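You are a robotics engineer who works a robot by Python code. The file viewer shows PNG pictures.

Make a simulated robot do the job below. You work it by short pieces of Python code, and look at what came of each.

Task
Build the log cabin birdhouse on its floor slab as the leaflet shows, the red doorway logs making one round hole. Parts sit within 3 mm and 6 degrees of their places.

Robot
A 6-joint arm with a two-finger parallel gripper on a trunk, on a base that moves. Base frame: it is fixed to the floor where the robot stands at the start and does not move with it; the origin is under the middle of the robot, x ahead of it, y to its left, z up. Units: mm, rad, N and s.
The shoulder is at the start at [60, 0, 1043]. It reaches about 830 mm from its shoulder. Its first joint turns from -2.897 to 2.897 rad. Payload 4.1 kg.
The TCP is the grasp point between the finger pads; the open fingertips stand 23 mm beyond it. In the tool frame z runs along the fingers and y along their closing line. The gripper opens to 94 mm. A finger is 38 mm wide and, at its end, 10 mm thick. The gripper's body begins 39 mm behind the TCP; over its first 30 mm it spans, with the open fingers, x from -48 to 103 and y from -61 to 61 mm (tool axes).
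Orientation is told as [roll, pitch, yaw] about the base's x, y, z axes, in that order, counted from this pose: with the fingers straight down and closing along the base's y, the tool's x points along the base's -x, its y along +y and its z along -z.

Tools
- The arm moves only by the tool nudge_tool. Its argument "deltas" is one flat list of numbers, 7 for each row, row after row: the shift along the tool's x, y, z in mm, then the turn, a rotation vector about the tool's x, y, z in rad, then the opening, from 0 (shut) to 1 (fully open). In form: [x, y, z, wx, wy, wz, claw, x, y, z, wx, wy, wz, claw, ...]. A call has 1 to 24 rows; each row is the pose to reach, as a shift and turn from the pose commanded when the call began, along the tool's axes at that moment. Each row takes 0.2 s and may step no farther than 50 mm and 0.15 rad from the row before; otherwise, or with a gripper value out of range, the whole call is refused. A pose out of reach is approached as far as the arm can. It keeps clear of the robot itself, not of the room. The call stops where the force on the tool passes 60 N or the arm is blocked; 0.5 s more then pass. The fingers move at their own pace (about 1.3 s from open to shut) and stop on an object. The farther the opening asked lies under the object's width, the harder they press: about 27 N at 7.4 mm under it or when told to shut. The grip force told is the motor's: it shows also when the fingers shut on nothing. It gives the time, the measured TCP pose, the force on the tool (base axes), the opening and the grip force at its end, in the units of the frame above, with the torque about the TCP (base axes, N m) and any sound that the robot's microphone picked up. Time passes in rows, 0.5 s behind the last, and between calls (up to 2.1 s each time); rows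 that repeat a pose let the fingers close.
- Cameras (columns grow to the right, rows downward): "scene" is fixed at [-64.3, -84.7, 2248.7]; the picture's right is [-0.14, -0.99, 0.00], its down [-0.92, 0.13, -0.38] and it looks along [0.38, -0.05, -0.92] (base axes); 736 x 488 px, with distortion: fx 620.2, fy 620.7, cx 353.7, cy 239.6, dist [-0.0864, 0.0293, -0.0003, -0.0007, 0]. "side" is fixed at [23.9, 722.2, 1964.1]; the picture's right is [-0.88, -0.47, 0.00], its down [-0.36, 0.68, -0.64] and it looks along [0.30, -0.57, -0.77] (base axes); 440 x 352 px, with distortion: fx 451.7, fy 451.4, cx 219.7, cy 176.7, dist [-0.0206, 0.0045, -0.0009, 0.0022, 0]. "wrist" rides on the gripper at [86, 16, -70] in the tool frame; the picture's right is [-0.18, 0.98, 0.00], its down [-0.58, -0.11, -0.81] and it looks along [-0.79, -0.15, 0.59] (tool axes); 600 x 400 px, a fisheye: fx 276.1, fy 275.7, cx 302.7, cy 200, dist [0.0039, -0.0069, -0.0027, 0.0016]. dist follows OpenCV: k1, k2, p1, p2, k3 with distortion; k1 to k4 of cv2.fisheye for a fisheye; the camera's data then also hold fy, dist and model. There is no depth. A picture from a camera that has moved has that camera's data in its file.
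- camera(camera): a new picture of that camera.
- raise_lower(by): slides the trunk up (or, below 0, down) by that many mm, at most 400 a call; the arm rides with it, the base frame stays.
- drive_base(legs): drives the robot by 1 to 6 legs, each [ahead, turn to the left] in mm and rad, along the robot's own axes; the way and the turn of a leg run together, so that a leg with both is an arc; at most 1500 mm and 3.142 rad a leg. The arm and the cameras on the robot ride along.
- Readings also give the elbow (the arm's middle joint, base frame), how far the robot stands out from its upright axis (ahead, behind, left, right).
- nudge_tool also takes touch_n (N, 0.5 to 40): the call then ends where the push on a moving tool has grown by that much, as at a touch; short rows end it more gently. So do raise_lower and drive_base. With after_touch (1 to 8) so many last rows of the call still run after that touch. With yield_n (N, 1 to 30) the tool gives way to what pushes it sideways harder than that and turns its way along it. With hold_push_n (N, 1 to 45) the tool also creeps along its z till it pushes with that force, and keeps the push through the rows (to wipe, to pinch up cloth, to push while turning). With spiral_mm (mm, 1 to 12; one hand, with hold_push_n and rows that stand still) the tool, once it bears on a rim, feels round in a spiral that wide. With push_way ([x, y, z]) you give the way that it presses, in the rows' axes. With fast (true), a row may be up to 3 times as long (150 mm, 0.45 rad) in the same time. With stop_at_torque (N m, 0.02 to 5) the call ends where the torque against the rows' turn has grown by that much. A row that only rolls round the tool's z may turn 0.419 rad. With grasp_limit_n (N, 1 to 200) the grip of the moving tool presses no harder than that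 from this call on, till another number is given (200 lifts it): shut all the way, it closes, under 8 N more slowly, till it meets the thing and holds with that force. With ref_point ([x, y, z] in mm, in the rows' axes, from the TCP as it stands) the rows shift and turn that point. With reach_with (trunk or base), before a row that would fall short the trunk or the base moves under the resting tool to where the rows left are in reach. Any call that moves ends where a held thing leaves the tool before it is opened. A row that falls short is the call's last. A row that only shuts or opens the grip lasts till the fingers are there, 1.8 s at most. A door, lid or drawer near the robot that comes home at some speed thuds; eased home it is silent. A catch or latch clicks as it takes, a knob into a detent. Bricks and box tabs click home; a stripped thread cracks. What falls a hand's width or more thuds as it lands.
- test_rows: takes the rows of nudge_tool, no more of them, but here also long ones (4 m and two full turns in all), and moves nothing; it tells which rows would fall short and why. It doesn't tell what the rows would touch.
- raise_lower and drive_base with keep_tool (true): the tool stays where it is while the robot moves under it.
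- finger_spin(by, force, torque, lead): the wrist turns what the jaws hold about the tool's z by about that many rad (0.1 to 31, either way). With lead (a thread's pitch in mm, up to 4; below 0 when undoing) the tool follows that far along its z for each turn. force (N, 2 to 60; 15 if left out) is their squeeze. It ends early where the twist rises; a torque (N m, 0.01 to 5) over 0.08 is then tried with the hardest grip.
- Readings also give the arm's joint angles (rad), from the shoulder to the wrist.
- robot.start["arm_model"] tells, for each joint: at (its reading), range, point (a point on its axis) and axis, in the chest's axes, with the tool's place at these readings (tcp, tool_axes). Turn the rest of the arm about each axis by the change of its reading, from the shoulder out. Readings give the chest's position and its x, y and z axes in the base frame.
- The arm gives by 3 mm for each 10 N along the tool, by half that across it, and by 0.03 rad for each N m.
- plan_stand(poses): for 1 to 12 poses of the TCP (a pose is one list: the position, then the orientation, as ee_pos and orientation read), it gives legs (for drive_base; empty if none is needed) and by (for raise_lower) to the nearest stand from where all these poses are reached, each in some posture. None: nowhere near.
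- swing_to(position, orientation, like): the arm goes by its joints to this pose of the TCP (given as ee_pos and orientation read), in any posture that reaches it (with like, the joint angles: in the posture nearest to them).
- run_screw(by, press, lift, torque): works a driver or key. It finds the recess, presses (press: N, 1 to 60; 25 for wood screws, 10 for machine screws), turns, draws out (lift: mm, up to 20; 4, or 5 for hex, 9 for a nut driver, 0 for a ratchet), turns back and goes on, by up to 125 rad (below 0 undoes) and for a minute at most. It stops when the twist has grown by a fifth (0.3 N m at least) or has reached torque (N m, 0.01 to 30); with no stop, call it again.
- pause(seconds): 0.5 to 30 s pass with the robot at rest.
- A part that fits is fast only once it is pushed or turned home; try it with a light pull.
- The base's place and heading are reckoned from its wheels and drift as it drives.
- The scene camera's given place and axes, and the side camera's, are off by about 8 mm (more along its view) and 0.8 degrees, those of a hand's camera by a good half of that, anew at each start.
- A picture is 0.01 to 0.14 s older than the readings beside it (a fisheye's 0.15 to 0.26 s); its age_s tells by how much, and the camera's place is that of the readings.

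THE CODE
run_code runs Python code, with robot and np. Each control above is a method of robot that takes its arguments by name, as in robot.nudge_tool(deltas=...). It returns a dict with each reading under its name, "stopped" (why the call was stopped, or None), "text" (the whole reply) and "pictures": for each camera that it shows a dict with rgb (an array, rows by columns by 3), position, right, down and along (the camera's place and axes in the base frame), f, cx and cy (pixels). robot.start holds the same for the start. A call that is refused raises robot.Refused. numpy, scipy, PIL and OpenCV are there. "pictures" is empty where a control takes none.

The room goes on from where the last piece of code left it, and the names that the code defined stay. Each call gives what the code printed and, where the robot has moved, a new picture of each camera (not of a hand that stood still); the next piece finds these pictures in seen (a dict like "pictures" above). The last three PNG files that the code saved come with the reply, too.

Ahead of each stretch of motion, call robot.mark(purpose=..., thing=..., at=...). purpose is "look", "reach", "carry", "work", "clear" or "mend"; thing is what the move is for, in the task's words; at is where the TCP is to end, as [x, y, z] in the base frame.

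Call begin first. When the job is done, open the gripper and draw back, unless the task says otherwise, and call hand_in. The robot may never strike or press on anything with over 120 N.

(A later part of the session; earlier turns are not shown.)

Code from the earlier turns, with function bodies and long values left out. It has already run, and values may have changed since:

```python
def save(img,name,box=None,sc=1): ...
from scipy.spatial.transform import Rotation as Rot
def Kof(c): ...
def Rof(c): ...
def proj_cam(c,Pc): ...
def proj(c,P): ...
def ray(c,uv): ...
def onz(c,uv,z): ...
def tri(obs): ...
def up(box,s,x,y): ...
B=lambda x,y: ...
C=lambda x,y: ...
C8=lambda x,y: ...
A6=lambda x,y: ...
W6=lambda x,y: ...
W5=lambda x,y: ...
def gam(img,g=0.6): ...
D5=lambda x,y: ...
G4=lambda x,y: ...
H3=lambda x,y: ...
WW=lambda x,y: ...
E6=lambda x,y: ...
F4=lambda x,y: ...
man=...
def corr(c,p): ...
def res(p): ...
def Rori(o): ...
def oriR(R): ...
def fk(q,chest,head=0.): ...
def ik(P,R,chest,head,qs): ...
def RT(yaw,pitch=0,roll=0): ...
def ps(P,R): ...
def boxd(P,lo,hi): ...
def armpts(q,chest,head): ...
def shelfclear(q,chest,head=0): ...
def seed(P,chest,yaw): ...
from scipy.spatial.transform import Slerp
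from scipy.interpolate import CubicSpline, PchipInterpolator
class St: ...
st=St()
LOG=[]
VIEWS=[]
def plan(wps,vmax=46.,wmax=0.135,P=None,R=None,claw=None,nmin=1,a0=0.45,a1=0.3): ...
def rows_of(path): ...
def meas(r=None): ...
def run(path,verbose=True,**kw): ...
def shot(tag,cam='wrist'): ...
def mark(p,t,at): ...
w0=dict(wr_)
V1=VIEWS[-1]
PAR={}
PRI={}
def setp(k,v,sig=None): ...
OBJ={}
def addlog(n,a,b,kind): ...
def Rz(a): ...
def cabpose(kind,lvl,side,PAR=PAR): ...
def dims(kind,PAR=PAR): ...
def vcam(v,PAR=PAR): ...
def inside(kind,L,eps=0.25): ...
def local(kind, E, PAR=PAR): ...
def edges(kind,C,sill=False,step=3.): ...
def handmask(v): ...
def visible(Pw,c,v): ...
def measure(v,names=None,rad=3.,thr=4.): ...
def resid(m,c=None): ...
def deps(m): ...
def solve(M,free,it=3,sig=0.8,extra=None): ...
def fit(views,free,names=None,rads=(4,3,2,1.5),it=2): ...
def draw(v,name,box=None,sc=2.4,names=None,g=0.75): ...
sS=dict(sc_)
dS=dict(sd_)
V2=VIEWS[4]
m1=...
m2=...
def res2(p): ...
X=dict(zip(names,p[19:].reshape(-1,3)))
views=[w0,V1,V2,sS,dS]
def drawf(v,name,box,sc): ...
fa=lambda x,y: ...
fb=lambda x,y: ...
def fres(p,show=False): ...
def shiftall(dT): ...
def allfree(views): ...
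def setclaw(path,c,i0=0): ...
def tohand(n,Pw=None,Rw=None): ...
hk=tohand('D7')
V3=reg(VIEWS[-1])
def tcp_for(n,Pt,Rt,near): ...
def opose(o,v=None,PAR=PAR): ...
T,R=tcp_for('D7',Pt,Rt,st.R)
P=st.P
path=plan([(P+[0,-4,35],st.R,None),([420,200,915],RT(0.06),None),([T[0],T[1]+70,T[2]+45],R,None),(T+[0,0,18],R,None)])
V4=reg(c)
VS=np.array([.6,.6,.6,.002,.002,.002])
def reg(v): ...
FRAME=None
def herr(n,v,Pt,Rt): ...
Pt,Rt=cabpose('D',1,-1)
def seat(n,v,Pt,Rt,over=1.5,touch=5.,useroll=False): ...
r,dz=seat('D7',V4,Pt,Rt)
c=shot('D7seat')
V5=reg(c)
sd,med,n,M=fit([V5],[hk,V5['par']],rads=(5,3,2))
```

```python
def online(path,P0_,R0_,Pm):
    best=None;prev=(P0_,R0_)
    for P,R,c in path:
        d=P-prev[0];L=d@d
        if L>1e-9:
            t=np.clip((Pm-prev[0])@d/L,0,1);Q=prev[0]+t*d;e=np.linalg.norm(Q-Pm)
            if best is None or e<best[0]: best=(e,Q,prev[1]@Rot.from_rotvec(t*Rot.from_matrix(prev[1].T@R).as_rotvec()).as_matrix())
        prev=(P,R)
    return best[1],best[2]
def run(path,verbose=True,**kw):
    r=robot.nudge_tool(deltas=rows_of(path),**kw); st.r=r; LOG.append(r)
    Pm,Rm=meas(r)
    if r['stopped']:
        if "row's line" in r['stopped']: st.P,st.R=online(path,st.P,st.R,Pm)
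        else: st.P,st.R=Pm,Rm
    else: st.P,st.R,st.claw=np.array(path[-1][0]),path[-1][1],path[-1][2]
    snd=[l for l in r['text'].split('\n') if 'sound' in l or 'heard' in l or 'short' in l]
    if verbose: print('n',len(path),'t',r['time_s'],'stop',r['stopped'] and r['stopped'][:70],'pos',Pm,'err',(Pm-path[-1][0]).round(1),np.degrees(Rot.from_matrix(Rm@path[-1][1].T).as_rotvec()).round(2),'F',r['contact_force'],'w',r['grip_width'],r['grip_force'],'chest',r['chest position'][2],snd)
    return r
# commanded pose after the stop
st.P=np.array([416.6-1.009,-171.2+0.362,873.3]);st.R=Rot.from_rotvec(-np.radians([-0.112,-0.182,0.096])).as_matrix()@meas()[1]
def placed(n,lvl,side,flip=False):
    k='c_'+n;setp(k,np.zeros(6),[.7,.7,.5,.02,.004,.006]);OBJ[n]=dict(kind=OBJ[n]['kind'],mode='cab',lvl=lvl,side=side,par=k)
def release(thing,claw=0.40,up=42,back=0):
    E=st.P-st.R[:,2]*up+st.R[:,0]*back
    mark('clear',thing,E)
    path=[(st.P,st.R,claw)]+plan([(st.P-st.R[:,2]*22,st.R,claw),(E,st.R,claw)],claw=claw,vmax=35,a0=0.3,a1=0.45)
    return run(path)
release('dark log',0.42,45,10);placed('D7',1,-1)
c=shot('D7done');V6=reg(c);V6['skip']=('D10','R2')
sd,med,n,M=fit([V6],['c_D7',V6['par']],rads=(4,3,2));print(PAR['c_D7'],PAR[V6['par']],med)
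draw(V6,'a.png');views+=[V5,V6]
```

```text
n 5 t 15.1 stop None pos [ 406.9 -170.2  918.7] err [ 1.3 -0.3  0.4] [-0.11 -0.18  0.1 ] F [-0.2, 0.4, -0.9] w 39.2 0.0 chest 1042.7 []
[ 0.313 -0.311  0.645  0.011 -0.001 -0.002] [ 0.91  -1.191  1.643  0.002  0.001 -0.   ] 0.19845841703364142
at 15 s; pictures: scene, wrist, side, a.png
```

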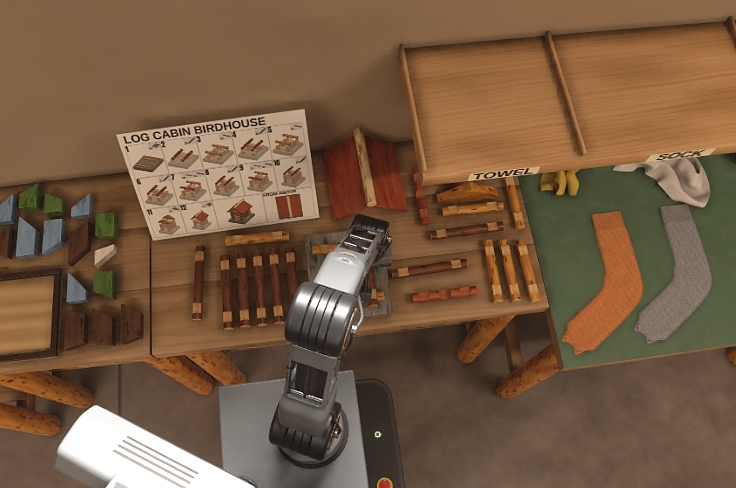

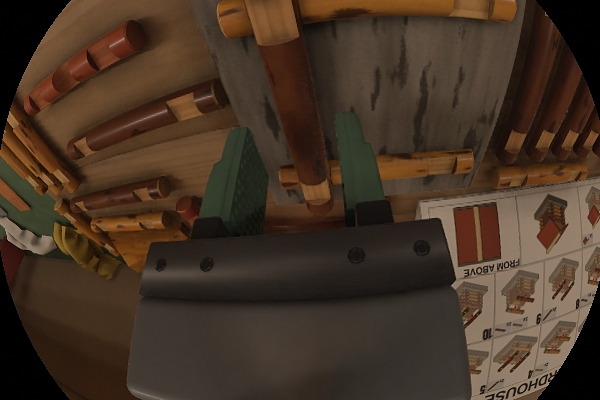

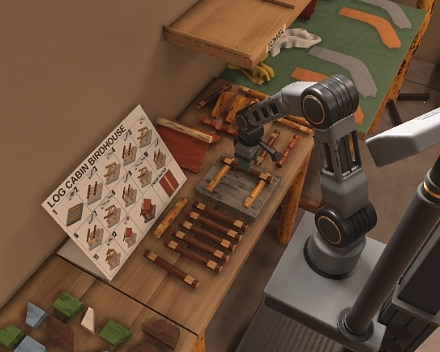

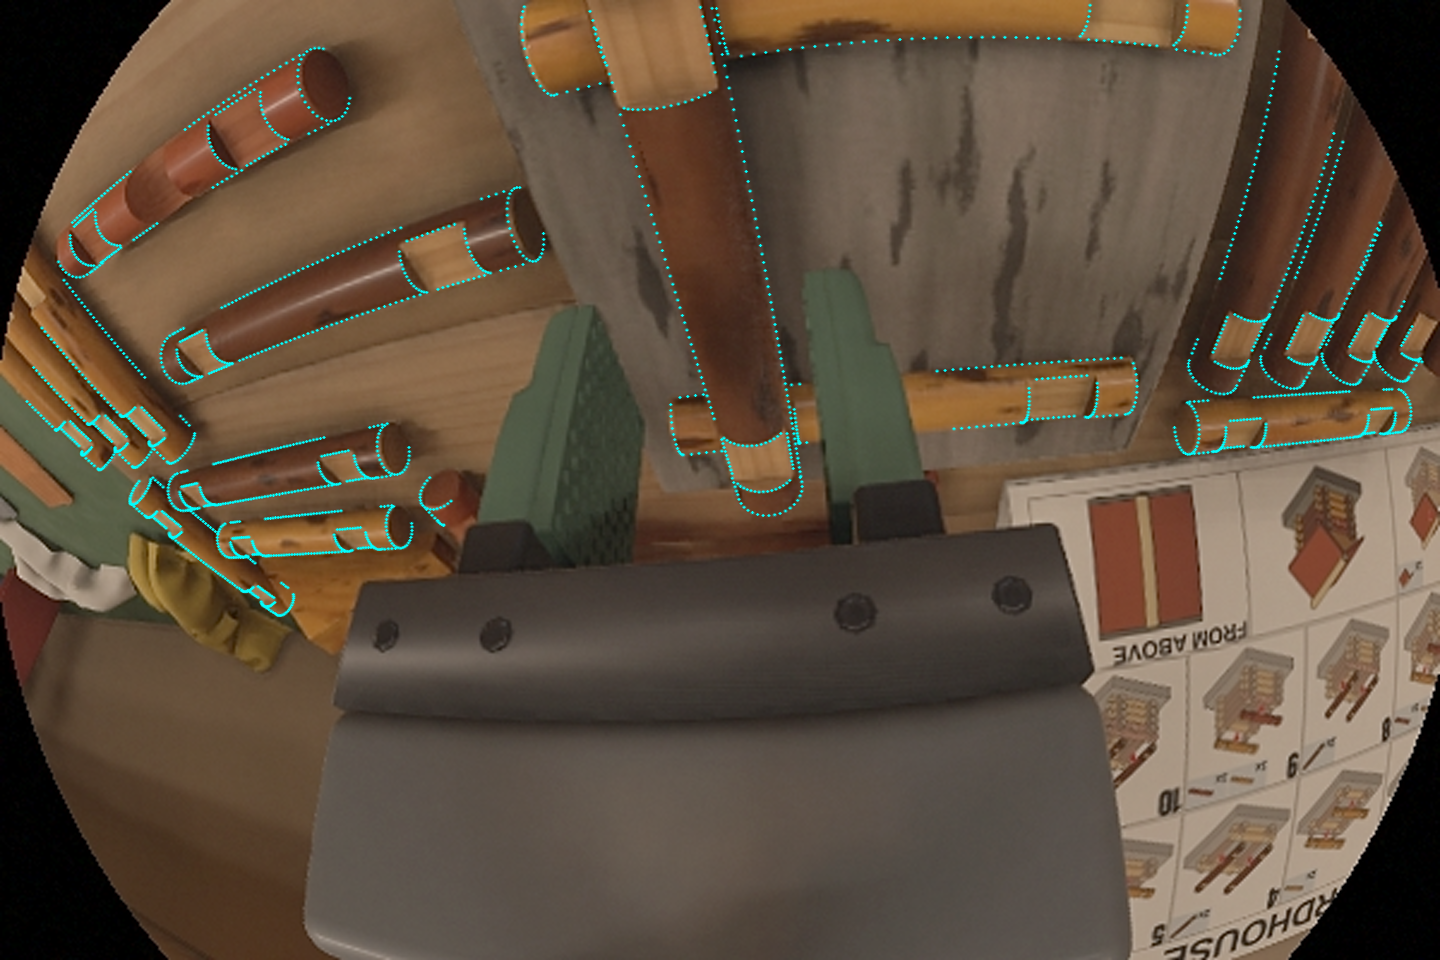

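```python
PAR['shape']=np.r_[PAR['shape'],11.7];PRI['shape']=(np.r_[PRI['shape'][0],11.6],np.r_[PRI['shape'][1],.5])
def cabpose(kind,lvl,side,PAR=PAR):
    sh=PAR['shape'];s=PAR['slab'];R=Rz(s[3])
    off=np.array([0,side*sh[5],lvl*sh[7]]) if kind=='D' else np.array([side*sh[3],0,lvl*sh[7]])
    return s[:3]+R@off,(R if kind=='D' else R@Rz(np.pi/2))
def shot(tag,cam='wrist'):
    c=dict(robot.camera(camera=cam)['pictures'][cam]); c['tag']=tag; c['cam']=cam; c['tcp']=meas(); c['gw']=st.r['grip_width']; c['base']=st.r['robot x, y, heading'];c['cmd']=(st.P.copy(),st.R.copy())
    VIEWS.append(c); return c
def vtcp(v):
    c0=corr(v,PAR['wrist']);c1=vcam(v);dR=Rof(c1)@Rof(c0).T;T,R=v['tcp'];return c1['position']+dR@(T-c0['position']),dR@R
def tohand(n,Pw=None,Rw=None):
    o=OBJ[n];Pw,Rw=opose(o) if Pw is None else (Pw,Rw);T,R=st.P,st.R;off=R.T@(Pw-T)
    Rl=R.T@Rw
    if Rl[0,0]>0: Rl=Rl@Rz(np.pi)
    ax=Rl[:,0].copy();ax[1]=0;ax/=np.linalg.norm(ax);z=Rl[:,2]-ax*(ax@Rl[:,2]);z/=np.linalg.norm(z)
    k='h_%s_%d'%(n,len(VIEWS));setp(k,[off[0],0,off[2],0,0,0],[1.5,.4,1.0,.025,.006,.004])
    OBJ[n]=dict(kind=o['kind'],mode='hand',par=k,R=np.c_[ax,np.cross(z,ax),z]);return k
def look(tag,free=(),skip=('D10','R2'),rads=(6,4,2,1.5),pic='a.png',keep=True):
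    v=reg(shot(tag));v['skip']=tuple(skip)
    sd,med,n,M=fit([v],list(free)+[v['par']],rads=rads,it=3)
    T,R=vtcp(v)
    print(tag,'med %.2f n %d'%(med,n),'vis-cmd',(T-st.P).round(1),'vis-read',(T-v['tcp'][0]).round(1),'rot vis-cmd',np.degrees(Rot.from_matrix(R@st.R.T).as_rotvec()).round(2),{k:PAR[k].round(3).tolist() for k in free})
    if pic: draw(v,pic,(0,0,600,300),2.2)
    if keep: views.append(v)
    v['M']=M
    return v
sd,med,n,M=fit(views,allfree(views),rads=(1.5,))
for k in ['wrist','shape','zt','slab','c_D7','D6']+[v['par'] for v in views if v.get('par')]: print(k,PAR[k],sd[k])
P,R=opose(OBJ['D6']);G=np.array([P[0],P[1],842.5]);Rg=RT(PAR['D6'][2])
mark('reach','dark log',G)
path=plan([([420,30,935],RT(-0.04),None),([G[0]-4,G[1]-15,905],Rg,None),(G+[0,0,28],Rg,None),(G,Rg,None)],a1=0.22)
r=run(path+[(G,Rg,0.0)])
hk=tohand('D6')
Pt,Rt=cabpose('D',1,1);T,R=tcp_for('D6',Pt,Rt,st.R)
if 20<r['grip_width']<24.5:
    mark('carry','dark log',T)
    path=plan([(G+[0,-3,35],st.R,None),([432,140,912],RT(-0.06),None),([T[0],T[1]+55,T[2]+40],R,None),(T+[0,0,18],R,None)])
    r=run(path);v=look('D6over',[hk]);print(herr('D6',v,Pt,Rt))
```

```text
wrist [ 1.382  1.866 -6.88  -0.01   0.004 -0.004] [0.361 0.618 0.848 0.001 0.001 0.001]
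shape [11.595  5.661 12.212 65.121 91.946 50.065 77.457 11.804] [0.019 0.036 0.027 0.071 0.109 0.064 0.098 0.392]
zt [816.928] [0.8]
slab [ 416.492 -121.724  846.869   -0.019] [0.768 0.447 0.8   0.001]
c_D7 [ 0.263 -0.362  0.204  0.011 -0.    -0.003] [0.247 0.116 0.392 0.015 0.003 0.001]
D6 [442.454 238.053  -0.084] [0.809 0.517 0.002]
v_0 [-0.005  0.234  0.136 -0.003 -0.002  0.   ] [0.453 0.439 0.451 0.001 0.001 0.001]
v_1 [-1.036 -0.384 -2.201  0.003 -0.003 -0.001] [0.27  0.289 0.25  0.001 0.001 0.001]
v_4 [-0.272  0.493 -0.259 -0.     0.001  0.001] [0.399 0.352 0.375 0.001 0.001 0.001]
v_7 [ 0.202 -0.365  0.891 -0.002  0.001 -0.   ] [0.408 0.347 0.399 0.001 0.001 0.001]
v_8 [0.638 0.36  0.155 0.001 0.002 0.001] [0.269 0.265 0.268 0.001 0.001 0.001]
v_9 [-0.392  0.885  0.123 -0.001  0.    -0.001] [0.267 0.261 0.271 0.001 0.001 0.001]
v_10 [ 0.852 -1.229  1.229  0.002  0.001 -0.   ] [0.269 0.268 0.262 0.001 0.001 0.001]
n 14 t 18.8 stop None pos [442.4 237.5 842.5] err [-0.1 -0.6  0. ] [-0.05  0.06  0.11] F [0.3, -0.8, 4.0] w 22.0 27.1 chest 1042.7 []
n 10 t 21.2 stop None pos [417.  -72.  891.1] err [-0.5 -0.3  0.5] [-0.   -0.06 -0.03] F [-0.5, 0.8, 0.1] w 22.0 27.3 chest 1042.7 []
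D6over med 0.20 n 1629 vis-cmd [-0.3  2.6  0.8] vis-read [0.2 3.  0.4] rot vis-cmd [ 0.17 -0.05  0.04] {'h_D6_11': [1.135, -0.882, 13.543, -0.015, -0.003, -0.001]}
(array([  1.407,  -1.822, -19.254]), array([-0.018,  0.004, -0.002]), array([416.059, -69.846, 877.926]))
at 21 s; pictures: scene, wrist, side, a.png
```

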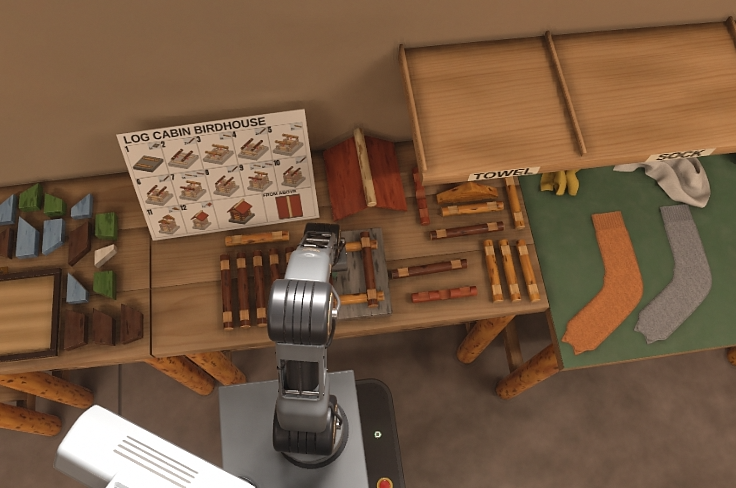

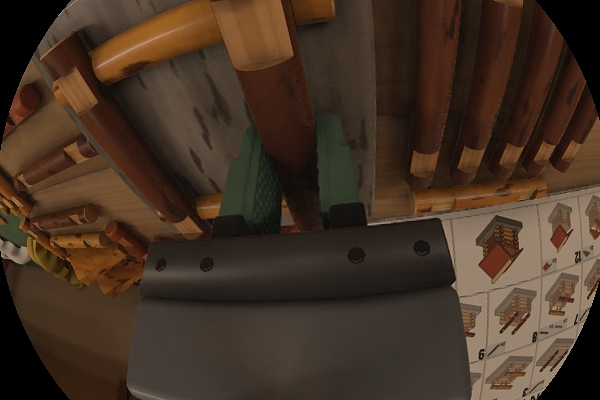

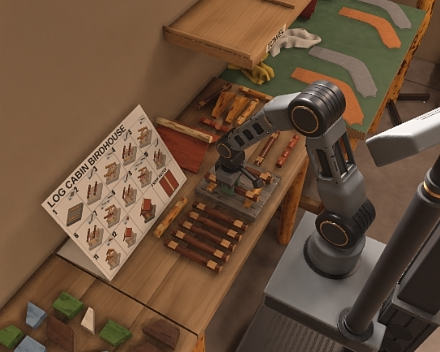

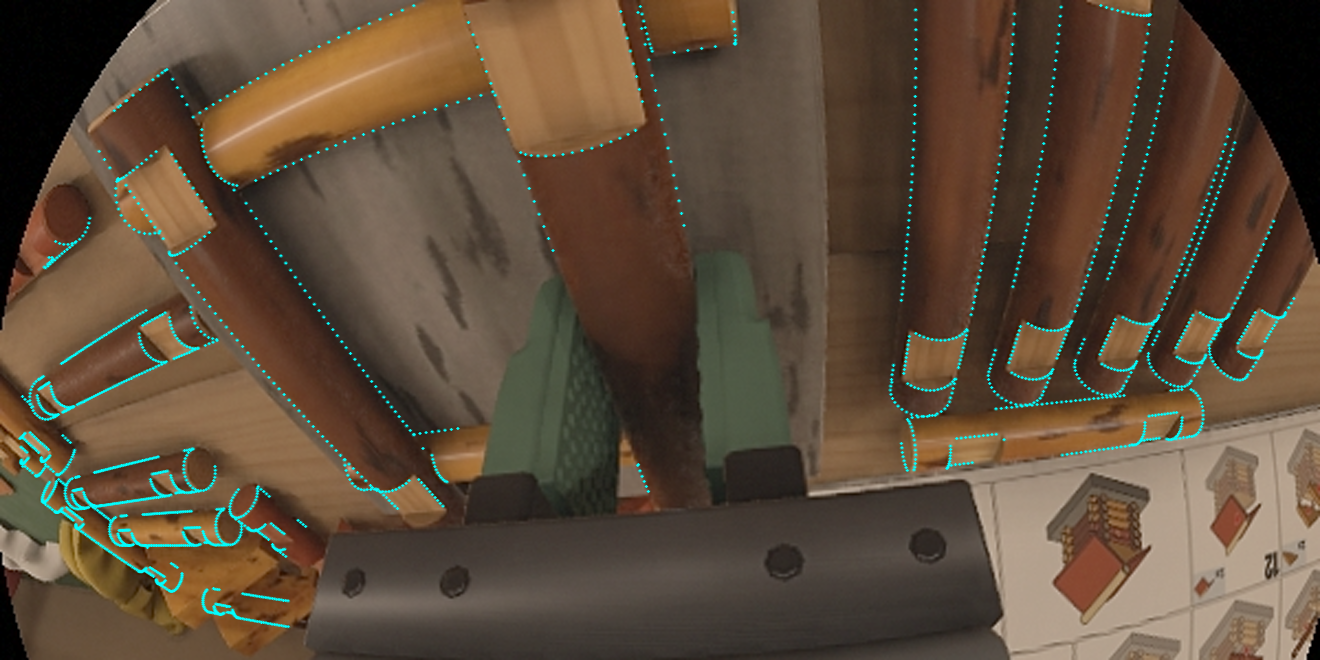

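```python
v1=v
v=look('D6over2',[hk],keep=False,pic=None);print(herr('D6',v,Pt,Rt),v['age_s'],v1['age_s'],v['position'],v1['position'],np.abs(v['rgb'].astype(int)-v1['rgb']).mean())
for u in views:
    if u['cam']=='wrist': print(u['tag'],(vtcp(u)[0]-u['tcp'][0]).round(1),np.degrees(Rot.from_matrix(vtcp(u)[1]@u['tcp'][1].T).as_rotvec()).round(2), (u['position']-u['tcp'][0])@u['tcp'][1])
```

```text
D6over2 med 0.20 n 1639 vis-cmd [-0.3  2.6  0.8] vis-read [0.2 3.  0.4] rot vis-cmd [ 0.17 -0.05  0.04] {'h_D6_11': [1.134, -0.882, 13.547, -0.015, -0.003, -0.001]}
(array([  1.402,  -1.823, -19.246]), array([-0.018,  0.004, -0.002]), array([416.063, -69.845, 877.919])) 0.203 0.203 [331.2 -53.5 960.6] [331.2 -53.5 960.6] 4.276677777777778
start [ 0.4 -0.3  0.4] [-0.08 -0.15 -0.09] [ 86.7    17.069 -69.283]
overslab [-2.4 -0.9  0.7] [-0.12  0.18 -0.08] [ 84.438  16.631 -68.948]
D7hover [ 0.1 -0.2  0.6] [ 0.08 -0.01 -0.02] [ 86.856  17.288 -69.787]
D7grip [ 0.7  0.3 -0.6] [ 0.03 -0.11  0.07] [ 86.615  16.662 -70.287]
D7over [0.4 0.8 0.1] [0.1  0.02 0.07] [ 86.184  16.923 -69.832]
D7seat [ 0.6 -0.5  0.7] [-0.03 -0.03  0.04] [ 87.184  17.348 -69.167]
D7done [ 0.4  0.8 -1.9] [0.03 0.08 0.03] [ 86.565  16.738 -70.655]
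D6over [0.2 3.  0.4] [0.18 0.01 0.07] [ 86.083  16.78  -69.586]
at 21 s; pictures: none, as the robot has not moved
```

```python
def finish(n,v,lvl,side,thing,claw=0.42,up=45,back=10,lim=3.0,tgt=None,skip=('D10','R2')):
    Pt,Rt=cabpose(OBJ[n]['kind'],lvl,side) if tgt is None else tgt
    r,dz=seat(n,v,Pt,Rt)
    hk=OBJ[n]['par'];u=look(n+'seat',[],pic='b.png',keep=False,skip=skip);e=herr(n,u,Pt,Rt);print('seat err',e[0].round(1),np.degrees(e[1]).round(2))
    if r['stopped'] is None and r['contact_force'][2]<1.5 and e[0][2]<-2.0: print('NOT DOWN');return u
    if e[0][2]<-lim or np.hypot(*e[0][:2])>2.5: print('NOT SEATED');return u
    release(thing,claw,up,back);placed(n,lvl,side)
    return look(n+'done',['c_'+n],rads=(4,3,2,1.5),skip=skip)
v=finish('D6',v1,1,1,'dark log')
```

```text
n 7 t 22.9 stop stopped in row 5: the force on the tool changed by as much as was aske pos [418.2 -72.7 877.4] err [-0.7  0.7  7.5] [-0.07 -0.25  0.01] F [0.0, 2.0, 0.1] w 22.0 27.6 chest 1042.6 []
shift [  1.45   -1.707 -19.235] rot [-0.504  0.204 -0.093] z above expected seat 5.534668320769356 tq [0.04, 0.0, -0.03]
D6seat med 0.20 n 1408 vis-cmd [-1.3  1.2 -0.5] vis-read [-0.6  0.5 -0.5] rot vis-cmd [-0.13 -0.22  0.01] {}
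seat err [ 1.   1.5 -4.7] [-0.2   0.18  0.03]
NOT SEATED
at 23 s; pictures: scene, wrist, side, b.png
```

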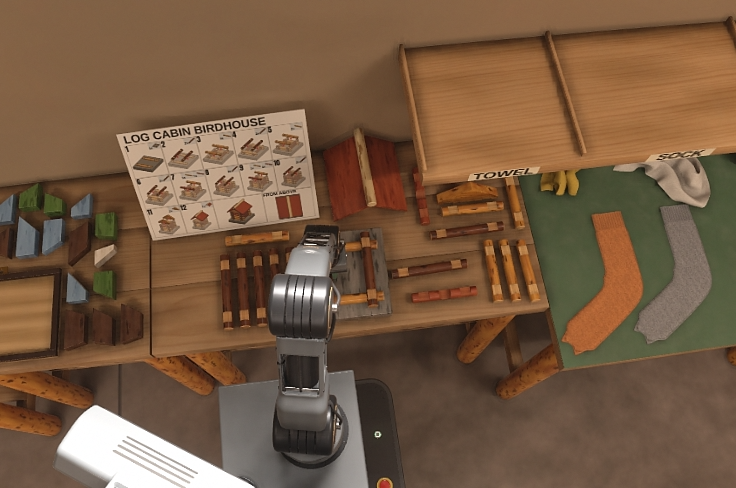

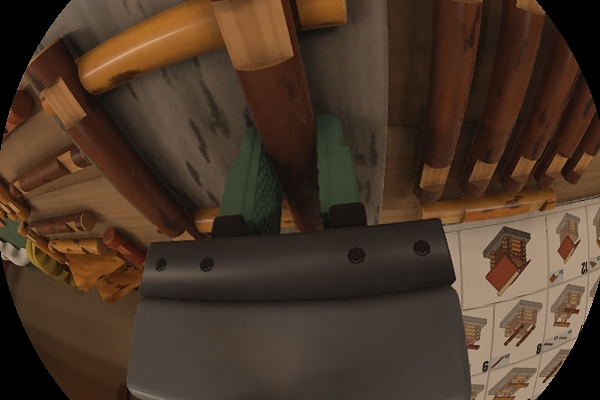

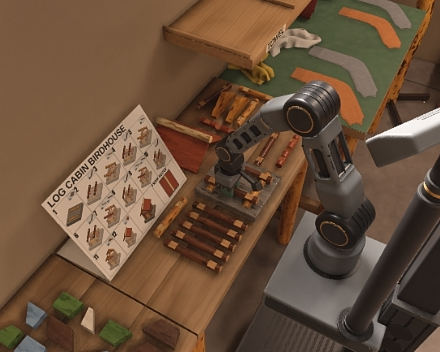

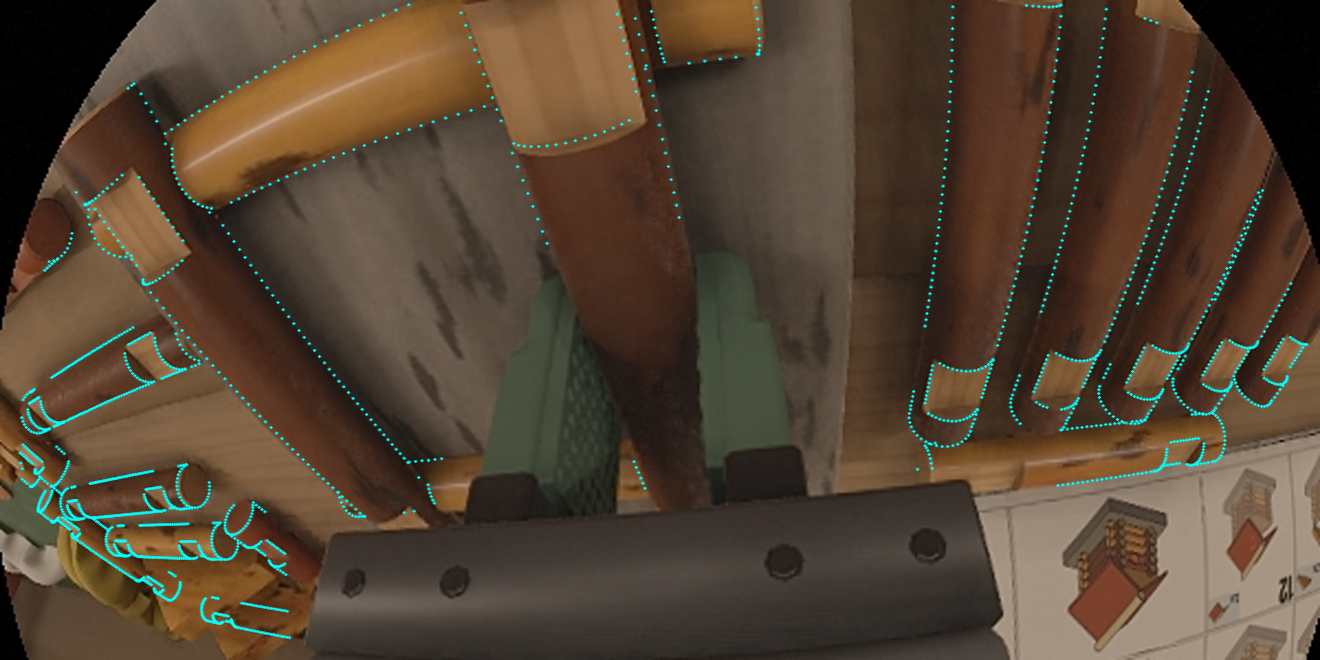

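```python
WV=[u for u in VIEWS if u['cam']=='wrist']
for u in WV: u.setdefault('read',u['tcp'])
CT=np.mean([(u['position']-u['read'][0])@u['read'][1] for u in WV],0)
CR=Rot.from_matrix(np.array([u['read'][1].T@Rof(u) for u in WV])).mean().as_matrix()
print(CT,CR.T)
def camtcp(u):
    R=Rof(u)@CR.T;return u['position']-R@CT,R
for u in WV: u['tcp']=camtcp(u)
def shot(tag,cam='wrist'):
    c=dict(robot.camera(camera=cam)['pictures'][cam]); c['tag']=tag; c['cam']=cam; c['read']=meas();c['tcp']=camtcp(c) if cam=='wrist' else meas(); c['gw']=st.r['grip_width']; c['base']=st.r['robot x, y, heading'];c['cmd']=(st.P.copy(),st.R.copy())
    VIEWS.append(c); return c
views.append(v)
sd,med,n,M=fit(views,allfree(views),rads=(4,3,2,1.5))
for k in ['wrist','shape','zt','slab','c_D7','h_D7_8',hk]: print(k,PAR[k],sd[k])
for u in views:
    if u['cam']=='wrist':
        T,R=vtcp(u);print(u['tag'],'vis-cam',(T-u['tcp'][0]).round(1),'vis-read',(T-u['read'][0]).round(1),'vis-cmd',(T-u['cmd'][0]).round(1) if 'cmd' in u else '',np.degrees(Rot.from_matrix(R@u['tcp'][1].T).as_rotvec()).round(2))
print(herr('D6',v1,Pt,Rt),herr('D6',v,Pt,Rt),sep='\n')
draw(v,'b.png',(0,0,600,300),2.4)
```

```text
[ 86.113  16.925 -69.689] [[-0.184  0.983  0.001]
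 [-0.582 -0.108 -0.806]
 [-0.792 -0.149  0.592]]
wrist [ 1.659  1.467 -7.035 -0.01   0.004 -0.004] [0.288 0.542 0.698 0.001 0.001 0.001]
shape [11.62   5.706 12.211 65.104 91.909 50.09  77.472 11.875] [0.017 0.031 0.024 0.066 0.101 0.059 0.091 0.357]
zt [816.639] [0.652]
slab [ 416.161 -121.802  846.593   -0.02 ] [0.675 0.358 0.651 0.001]
c_D7 [ 0.194 -0.345  0.275  0.008  0.001 -0.003] [0.084 0.095 0.357 0.007 0.001 0.001]
h_D7_8 [ 0.823 -0.119 13.785 -0.023 -0.001 -0.003] [0.645 0.294 0.651 0.012 0.007 0.003]
h_D6_11 [ 1.424 -0.185 13.904 -0.024 -0.001 -0.   ] [0.651 0.28  0.641 0.012 0.005 0.002]
start vis-cam [ 0.5 -0.6  0.4] vis-read [-0.2 -0.3 -0.1] vis-cmd  [-0.09 -0.15 -0.1 ]
overslab vis-cam [-2.4 -1.3  0.7] vis-read [-0.5 -1.5  0.3] vis-cmd  [-0.14  0.17 -0.09]
D7hover vis-cam [ 0.2 -0.5  0.6] vis-read [-0.6 -0.1  0.6] vis-cmd  [ 0.05 -0.03 -0.04]
D7grip vis-cam [ 0.8  0.  -0.6] vis-read [ 0.2 -0.2 -0.1] vis-cmd  [ 0.02 -0.12  0.05]
D7over vis-cam [0.5 0.4 0.1] vis-read [0.5 0.4 0.4] vis-cmd  [0.08 0.02 0.06]
D7seat vis-cam [ 0.6 -0.9  0.7] vis-read [-0.6 -0.5  0. ] vis-cmd  [-0.05 -0.03  0.03]
D7done vis-cam [ 0.4  0.4 -1.9] vis-read [-0.   0.1 -0.8] vis-cmd  [0.02 0.08 0.02]
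D6over vis-cam [0.2 2.5 0.4] vis-read [0.2 2.1 0.3] vis-cmd [-0.3  1.8  0.7] [0.17 0.   0.07]
D6seat vis-cam [-0.5  0.  -0.5] vis-read [ 1.1  0.2 -0.5] vis-cmd [ 0.4  0.8 -0.5] [-0.07  0.03  0.  ]
(array([  1.731,  -1.627, -18.823]), array([-0.024,  0.002, -0.001]), array([415.735, -70.041, 877.495]))
(array([-0.418,  1.152, -4.349]), array([-0.014,  0.002,  0.001]), array([417.883, -72.82 , 863.022]))
at 23 s; pictures: b.png
```

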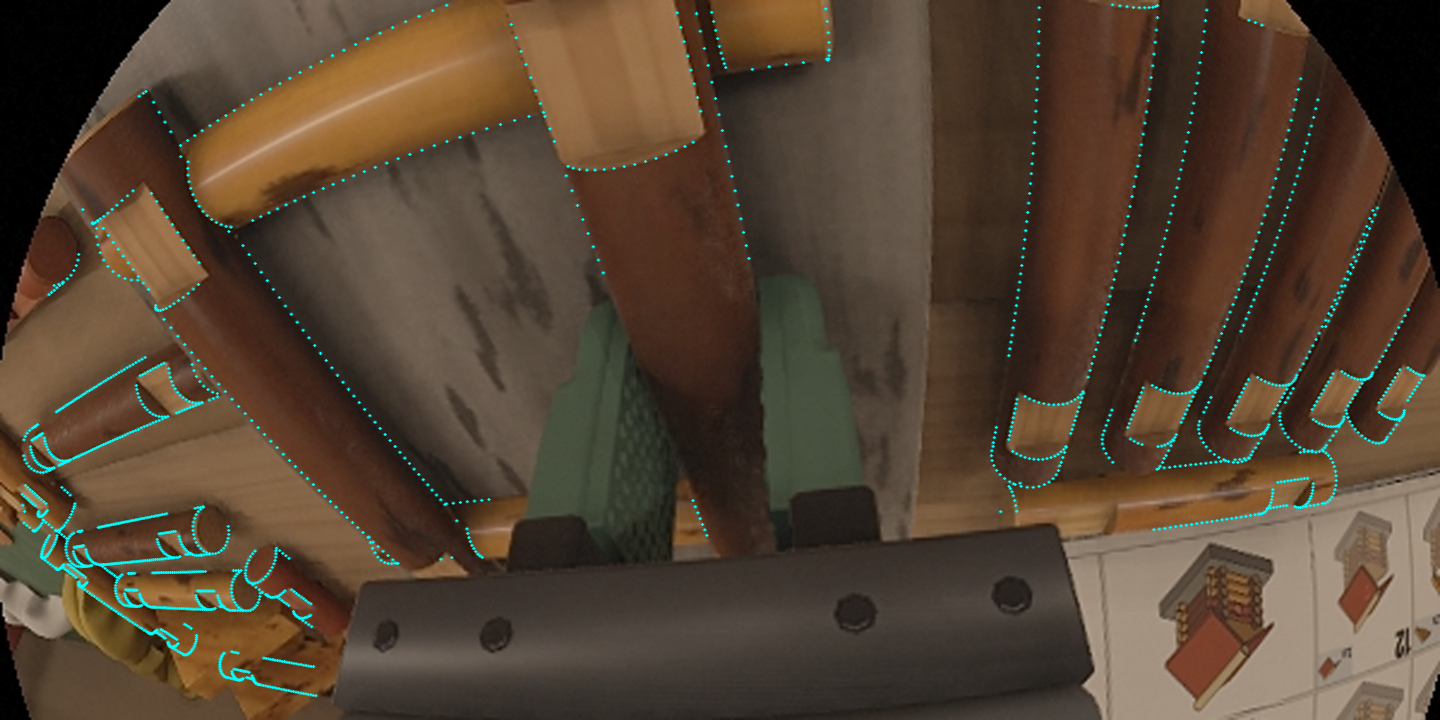

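```python
def plan(wps,vmax=46.,wmax=0.135,P=None,R=None,claw=None,a0=0.45,tail=(0.05,0.27,0.62)):
    P=st.P if P is None else P; R=st.R if R is None else R; claw=st.claw if claw is None else claw
    Ps=[P]+[np.array(w[0],float) for w in wps]; Rs=[R]+[w[1] for w in wps]; cl=[]
    for w in wps: cl.append((cl[-1] if cl else claw) if w[2] is None else w[2])
    d=[max(np.linalg.norm(Ps[i+1]-Ps[i])/vmax,Rot.from_matrix(Rs[i+1]@Rs[i].T).magnitude()/wmax,1e-3) for i in range(len(wps))]
    u=np.r_[0,np.cumsum(d)]
    fP=PchipInterpolator(u,np.array(Ps)) if len(wps)>1 else (lambda t: Ps[0]+np.outer(t/u[-1],Ps[1]-Ps[0]))
    fR=Slerp(u,Rot.from_matrix(np.array(Rs)))
    uu=np.linspace(0,u[-1],600); PP=fP(uu); RR=fR(uu)
    ds=np.maximum(np.linalg.norm(np.diff(PP,axis=0),axis=1)/vmax,(RR[1:]*RR[:-1].inv()).magnitude()/wmax)+1e-9
    s=np.r_[0,np.cumsum(ds)];n=1
    while True:
        i=np.arange(n); v=np.minimum(1,a0*(i+1))
        for j,a in enumerate(tail[:n]): v[n-1-j]=min(v[n-1-j],a)
        if v.sum()>=s[-1]: break
        n+=1
    t=np.interp(np.cumsum(v)/v.sum()*s[-1],s,uu); t[-1]=u[-1]
    return list(zip(fP(t),fR(t).as_matrix(),[cl[min(len(cl)-1,int(np.searchsorted(u,x))-1)] for x in t]))
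def release(thing,claw=0.40,up=42,back=0):
    E=st.P-st.R[:,2]*up+st.R[:,0]*back
    mark('clear',thing,E)
    path=[(st.P,st.R,claw)]+plan([(st.P-st.R[:,2]*22,st.R,claw),(E,st.R,claw)],claw=claw,vmax=40,a0=0.4,tail=(.08,.45))
    return run(path)
def reg(v):
    v['objs']=dict(OBJ)
    if v['cam']=='wrist':
        v['par']='v_%d'%[i for i,u in enumerate(VIEWS) if u is v][0];setp(v['par'],np.zeros(6),[1.2,1.2,1.2,.002,.002,.002])
    if FRAME: v['frame']=FRAME
    return v
for u in WV:
    if u.get('par'): PRI[u['par']][1][:3]=1.2
mark('mend','dark log',st.P+[-.3,1.4,-5])
Pe=st.P+[-.3,1.4,0]
r=run([(Pe+[0,0,z],st.R,0.) for z in (-0.5,-2.5,-4.5,-6,-7)],touch_n=6)
u=look('D6seat',[],pic='b.png',keep=False);e=herr('D6',u,Pt,Rt);print(e)
```

```text
n 5 t 24.6 stop stopped in row 5: the force on the tool changed by as much as was aske pos [418.4 -71.4 874. ] err [-0.2  0.6  3.6] [-0.07 -0.25  0.06] F [0.6, -0.1, 0.4] w 22.0 26.6 chest 1042.6 []
D6seat med 0.19 n 1438 vis-cmd [ 0.4  0.2 -0.9] vis-read [-0.4  0.3 -1.4] rot vis-cmd [-0.1  -0.22  0.04] {}
(array([-0.165,  0.414, -0.52 ]), array([-0.013,  0.002,  0.   ]), array([417.63 , -72.082, 859.193]))
at 25 s; pictures: scene, wrist, side, b.png
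```

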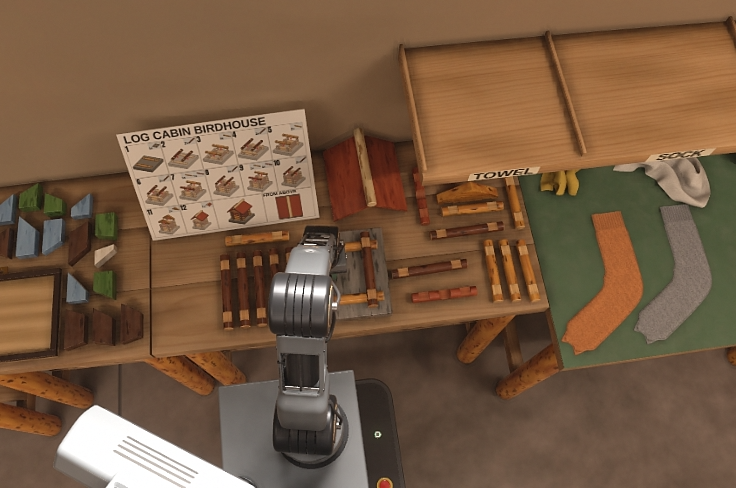

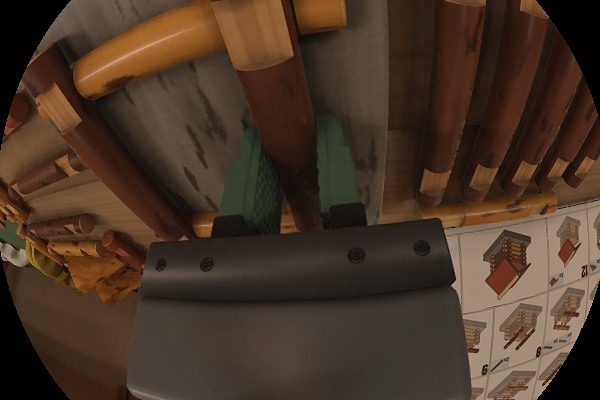

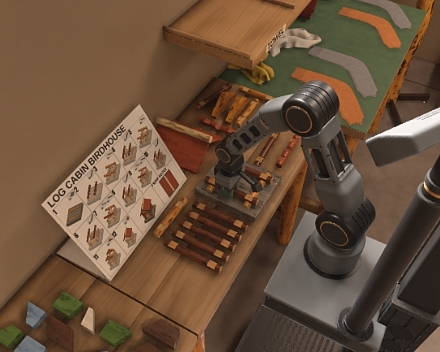

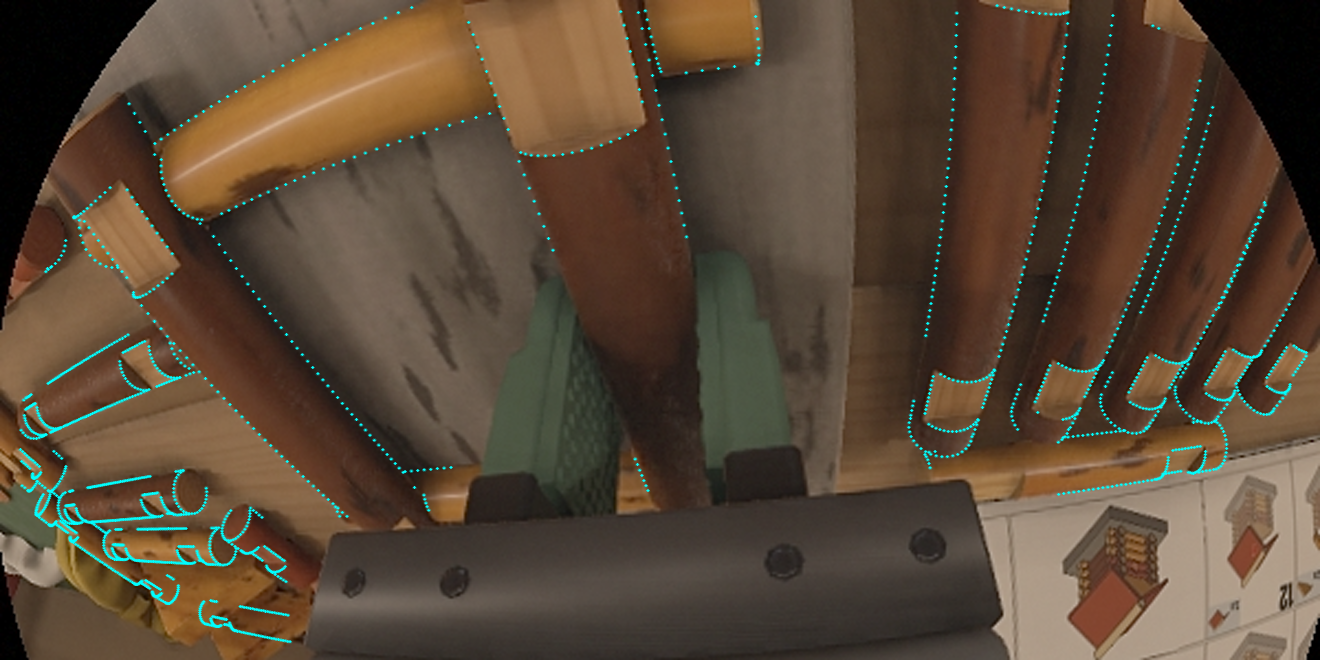

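```python
release('dark log',0.36,45,10);placed('D6',1,1)
v=look('D6done',['c_D6'],rads=(4,3,2,1.5))
for k in PRI:
    if k.startswith('h_'): PRI[k][1][3]=0.004
sd,med,n,M=fit(views,allfree(views),rads=(2,1.5))
for k in ['wrist','shape','zt','slab','c_D7','c_D6','L0','L1','L2','L3']: print(k,PAR[k],sd[k])
def retri(n):
    o=[(vcam({'s':sS,'d':dS,'w':w0}[k]),uv) for k,uv in man[n].items()]
    if n in m1:o.append((vcam(V1),m1[n]))
    if n in m2:o.append((vcam(V2),m2[n]))
    return tri(o)[0]
for n in ('leafBL','leafBR','leafTL','leafTR','shelfNLtop','shelfNLbot','shelfFLrail','tabNR','roofNL','roofNR','ridgeN','ridgeF','slabFL','slabFR','slabNL','slabNR','platFL'): X[n]=retri(n);print(n,X[n].round(1))
c=corr(V3,PAR['wrist']);T,R=V3['tcp']
for uv in (WW(1057,524),WW(362,582),WW(1090,680),WW(335,705),WW(1128,940),WW(306,920)):
    d=R.T@ray(c,uv)[0];o=R.T@(c['position']-T);print([(o+d*(xx-o[0])/d[0]).round(0).tolist() for xx in (15,25,35)])
```

```text
n 5 t 26.4 stop None pos [408.9 -72.1 917.4] err [ 0.1 -0.7 -1.6] [-0.07 -0.25  0.06] F [-0.1, -0.6, 0.4] w 34.2 0.0 chest 1042.7 []
D6done med 0.19 n 1883 vis-cmd [ 1.2 -0.1 -1.8] vis-read [ 0.5 -1.4 -1. ] rot vis-cmd [-0.11 -0.28  0.08] {'c_D6': [0.553, -0.344, 0.073, 0.014, 0.0, 0.001]}
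wrist [ 1.726  1.561 -7.115 -0.01   0.003 -0.004] [0.295 0.543 0.716 0.001 0.001 0.001]
shape [11.624  5.721 12.22  65.111 91.907 50.114 77.471 11.912] [0.022 0.03  0.027 0.105 0.152 0.085 0.132 0.311]
zt [816.812] [0.736]
slab [ 416.112 -121.611  846.771   -0.02 ] [0.731 0.481 0.728 0.002]
c_D7 [ 0.204 -0.349  0.244  0.006  0.001 -0.003] [0.078 0.093 0.313 0.006 0.001 0.001]
c_D6 [ 0.549 -0.344  0.068  0.014  0.001  0.001] [0.232 0.111 0.36  0.016 0.003 0.001]
L0 [540.161  88.224   1.548] [0.806 0.599 0.002]
L1 [ 381.706 -473.464   -0.033] [0.955 0.803 0.003]
L2 [ 377.643 -514.406   -0.007] [0.997 0.862 0.003]
L3 [ 371.471 -559.055    0.021] [1.048 0.936 0.005]
leafBL [570.6 351.  821.2]
leafBR [579.9 -70.2 820.7]
leafTL [ 719.   353.5 1084.9]
leafTR [ 728.1  -66.6 1083.4]
shelfNLtop [ 472.9 -279.9 1197.7]
shelfNLbot [ 469.1 -282.2 1163.1]
shelfFLrail [ 770.9 -283.  1215. ]
tabNR [ 278.2 -592.5  817.2]
roofNL [ 565.6 -106.5  820.4]
roofNR [ 570.2 -292.4  822.3]
ridgeN [ 563.1 -200.1  901.2]
ridgeF [ 775.  -193.9  899.4]
slabFL [527.5 -31.6 843.8]
slabFR [ 521.  -218.7  843.9]
slabNL [308.6 -25.5 844.1]
slabNR [ 306.2 -212.1  842.9]
platFL [178.7 193.1 868.1]
[[15.0, 50.0, -33.0], [25.0, 46.0, -38.0], [35.0, 42.0, -44.0]]
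[[15.0, -55.0, -33.0], [25.0, -45.0, -38.0], [35.0, -35.0, -44.0]]
[[15.0, 49.0, -55.0], [25.0, 45.0, -57.0], [35.0, 41.0, -60.0]]
[[15.0, -54.0, -54.0], [25.0, -44.0, -57.0], [35.0, -35.0, -60.0]]
[[15.0, 49.0, -86.0], [25.0, 45.0, -85.0], [35.0, 42.0, -83.0]]
[[15.0, -53.0, -87.0], [25.0, -44.0, -86.0], [35.0, -34.0, -84.0]]
at 26 s; pictures: scene, wrist, side, a.png
```

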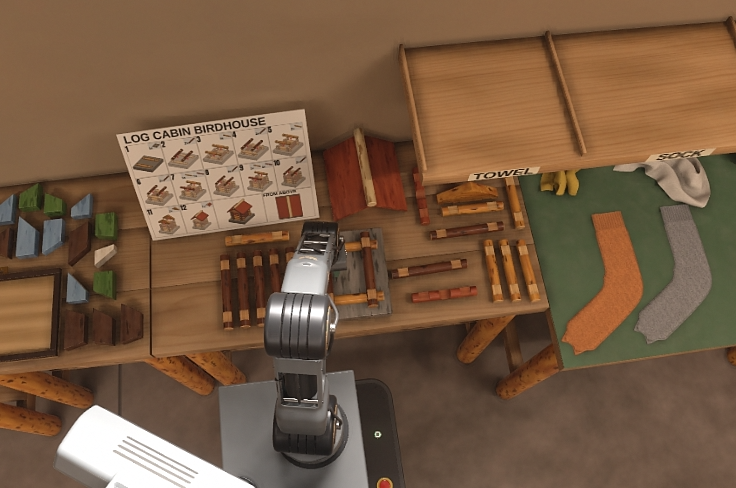

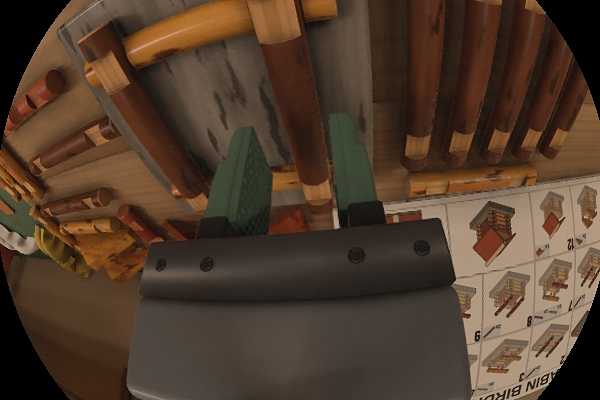

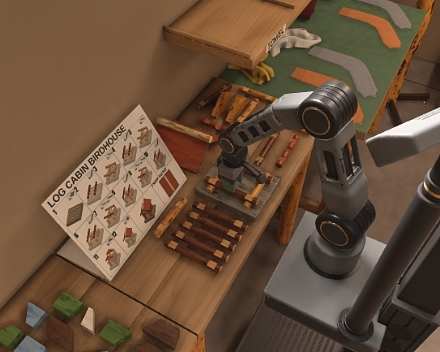

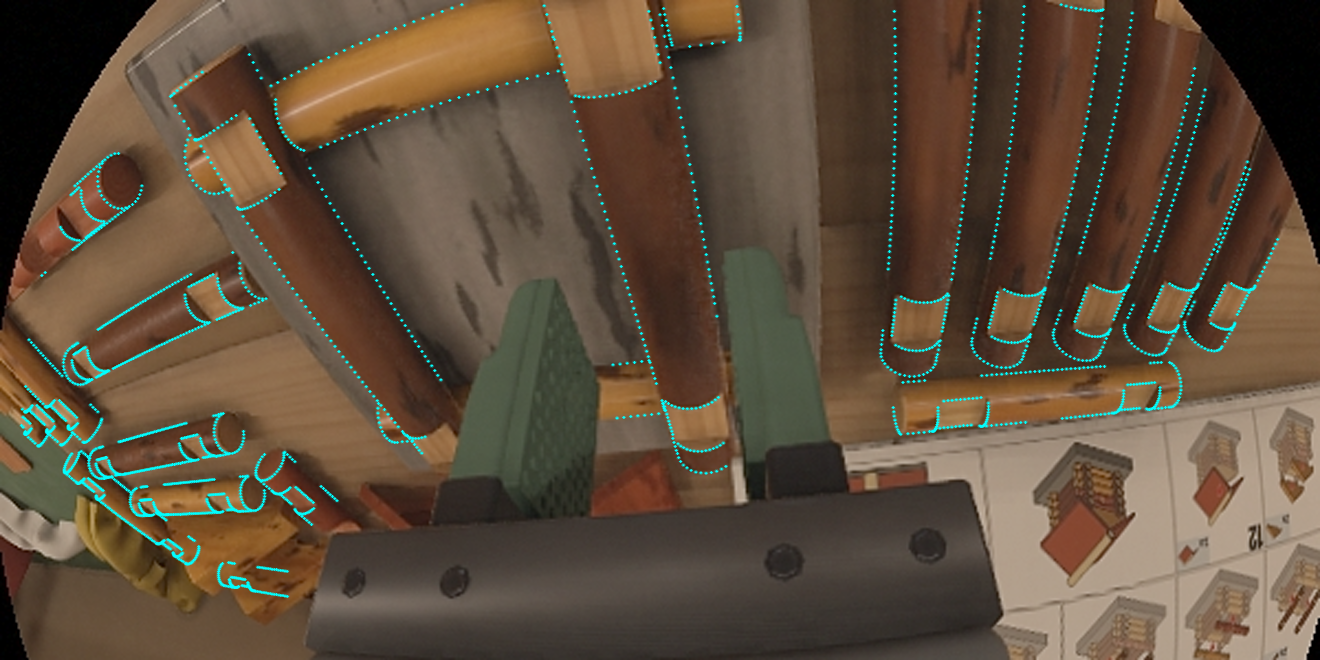

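```python
def gpose(n,yawoff=0.,z=843.,pitch=0,roll=0):
    P,R=opose(OBJ[n]);return np.array([P[0],P[1],z]),RT(PAR[n][2]+yawoff,pitch,roll)
G,Rg=gpose('L0',-np.pi)
mark('reach','light log',G)
path=plan([([470,30,925],RT(-0.85),None),(G+[0,12,48],Rg,None)])
r=run(path)
v=look('L0hover',[],rads=(8,6,4,2),skip=('D10',))
sd,med,n,M=fit(views,allfree(views),rads=(2,1.5))
for k in ['wrist','shape','zt','slab','L0','h_D6_11']: print(k,PAR[k],sd[k])
T,R=vtcp(v);print(T-st.P,T-v['read'][0],v['age_s'])
draw(v,'a.png')
```

```text
n 15 t 29.8 stop None pos [541.  101.1 891.1] err [0.8 0.9 0.1] [-0.22  0.29 -0.08] F [0.3, -0.5, 0.1] w 34.2 0.0 chest 1042.7 []
L0hover med 0.33 n 925 vis-cmd [ 2.7  3.6 -0.4] vis-read [3.  3.3 0.1] rot vis-cmd [-0.49 -0.03  0.12] {}
wrist [ 1.567  1.178 -8.072 -0.01   0.004 -0.004] [0.286 0.522 0.646 0.001 0.001 0.001]
shape [11.622  5.717 12.217 65.103 91.905 50.099 77.439 11.909] [0.021 0.029 0.027 0.101 0.147 0.082 0.128 0.311]
zt [817.172] [0.714]
slab [ 415.031 -121.738  847.06    -0.021] [0.591 0.447 0.708 0.001]
L0 [539.133  87.934   1.547] [0.628 0.538 0.002]
h_D6_11 [ 2.285 -0.195 13.803 -0.001 -0.002 -0.001] [0.544 0.27  0.638 0.004 0.005 0.002]
[ 1.664  2.104 -0.483] [ 0.825  1.228 -0.583] 0.222
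at 30 s; pictures: scene, wrist, side, a.png
```

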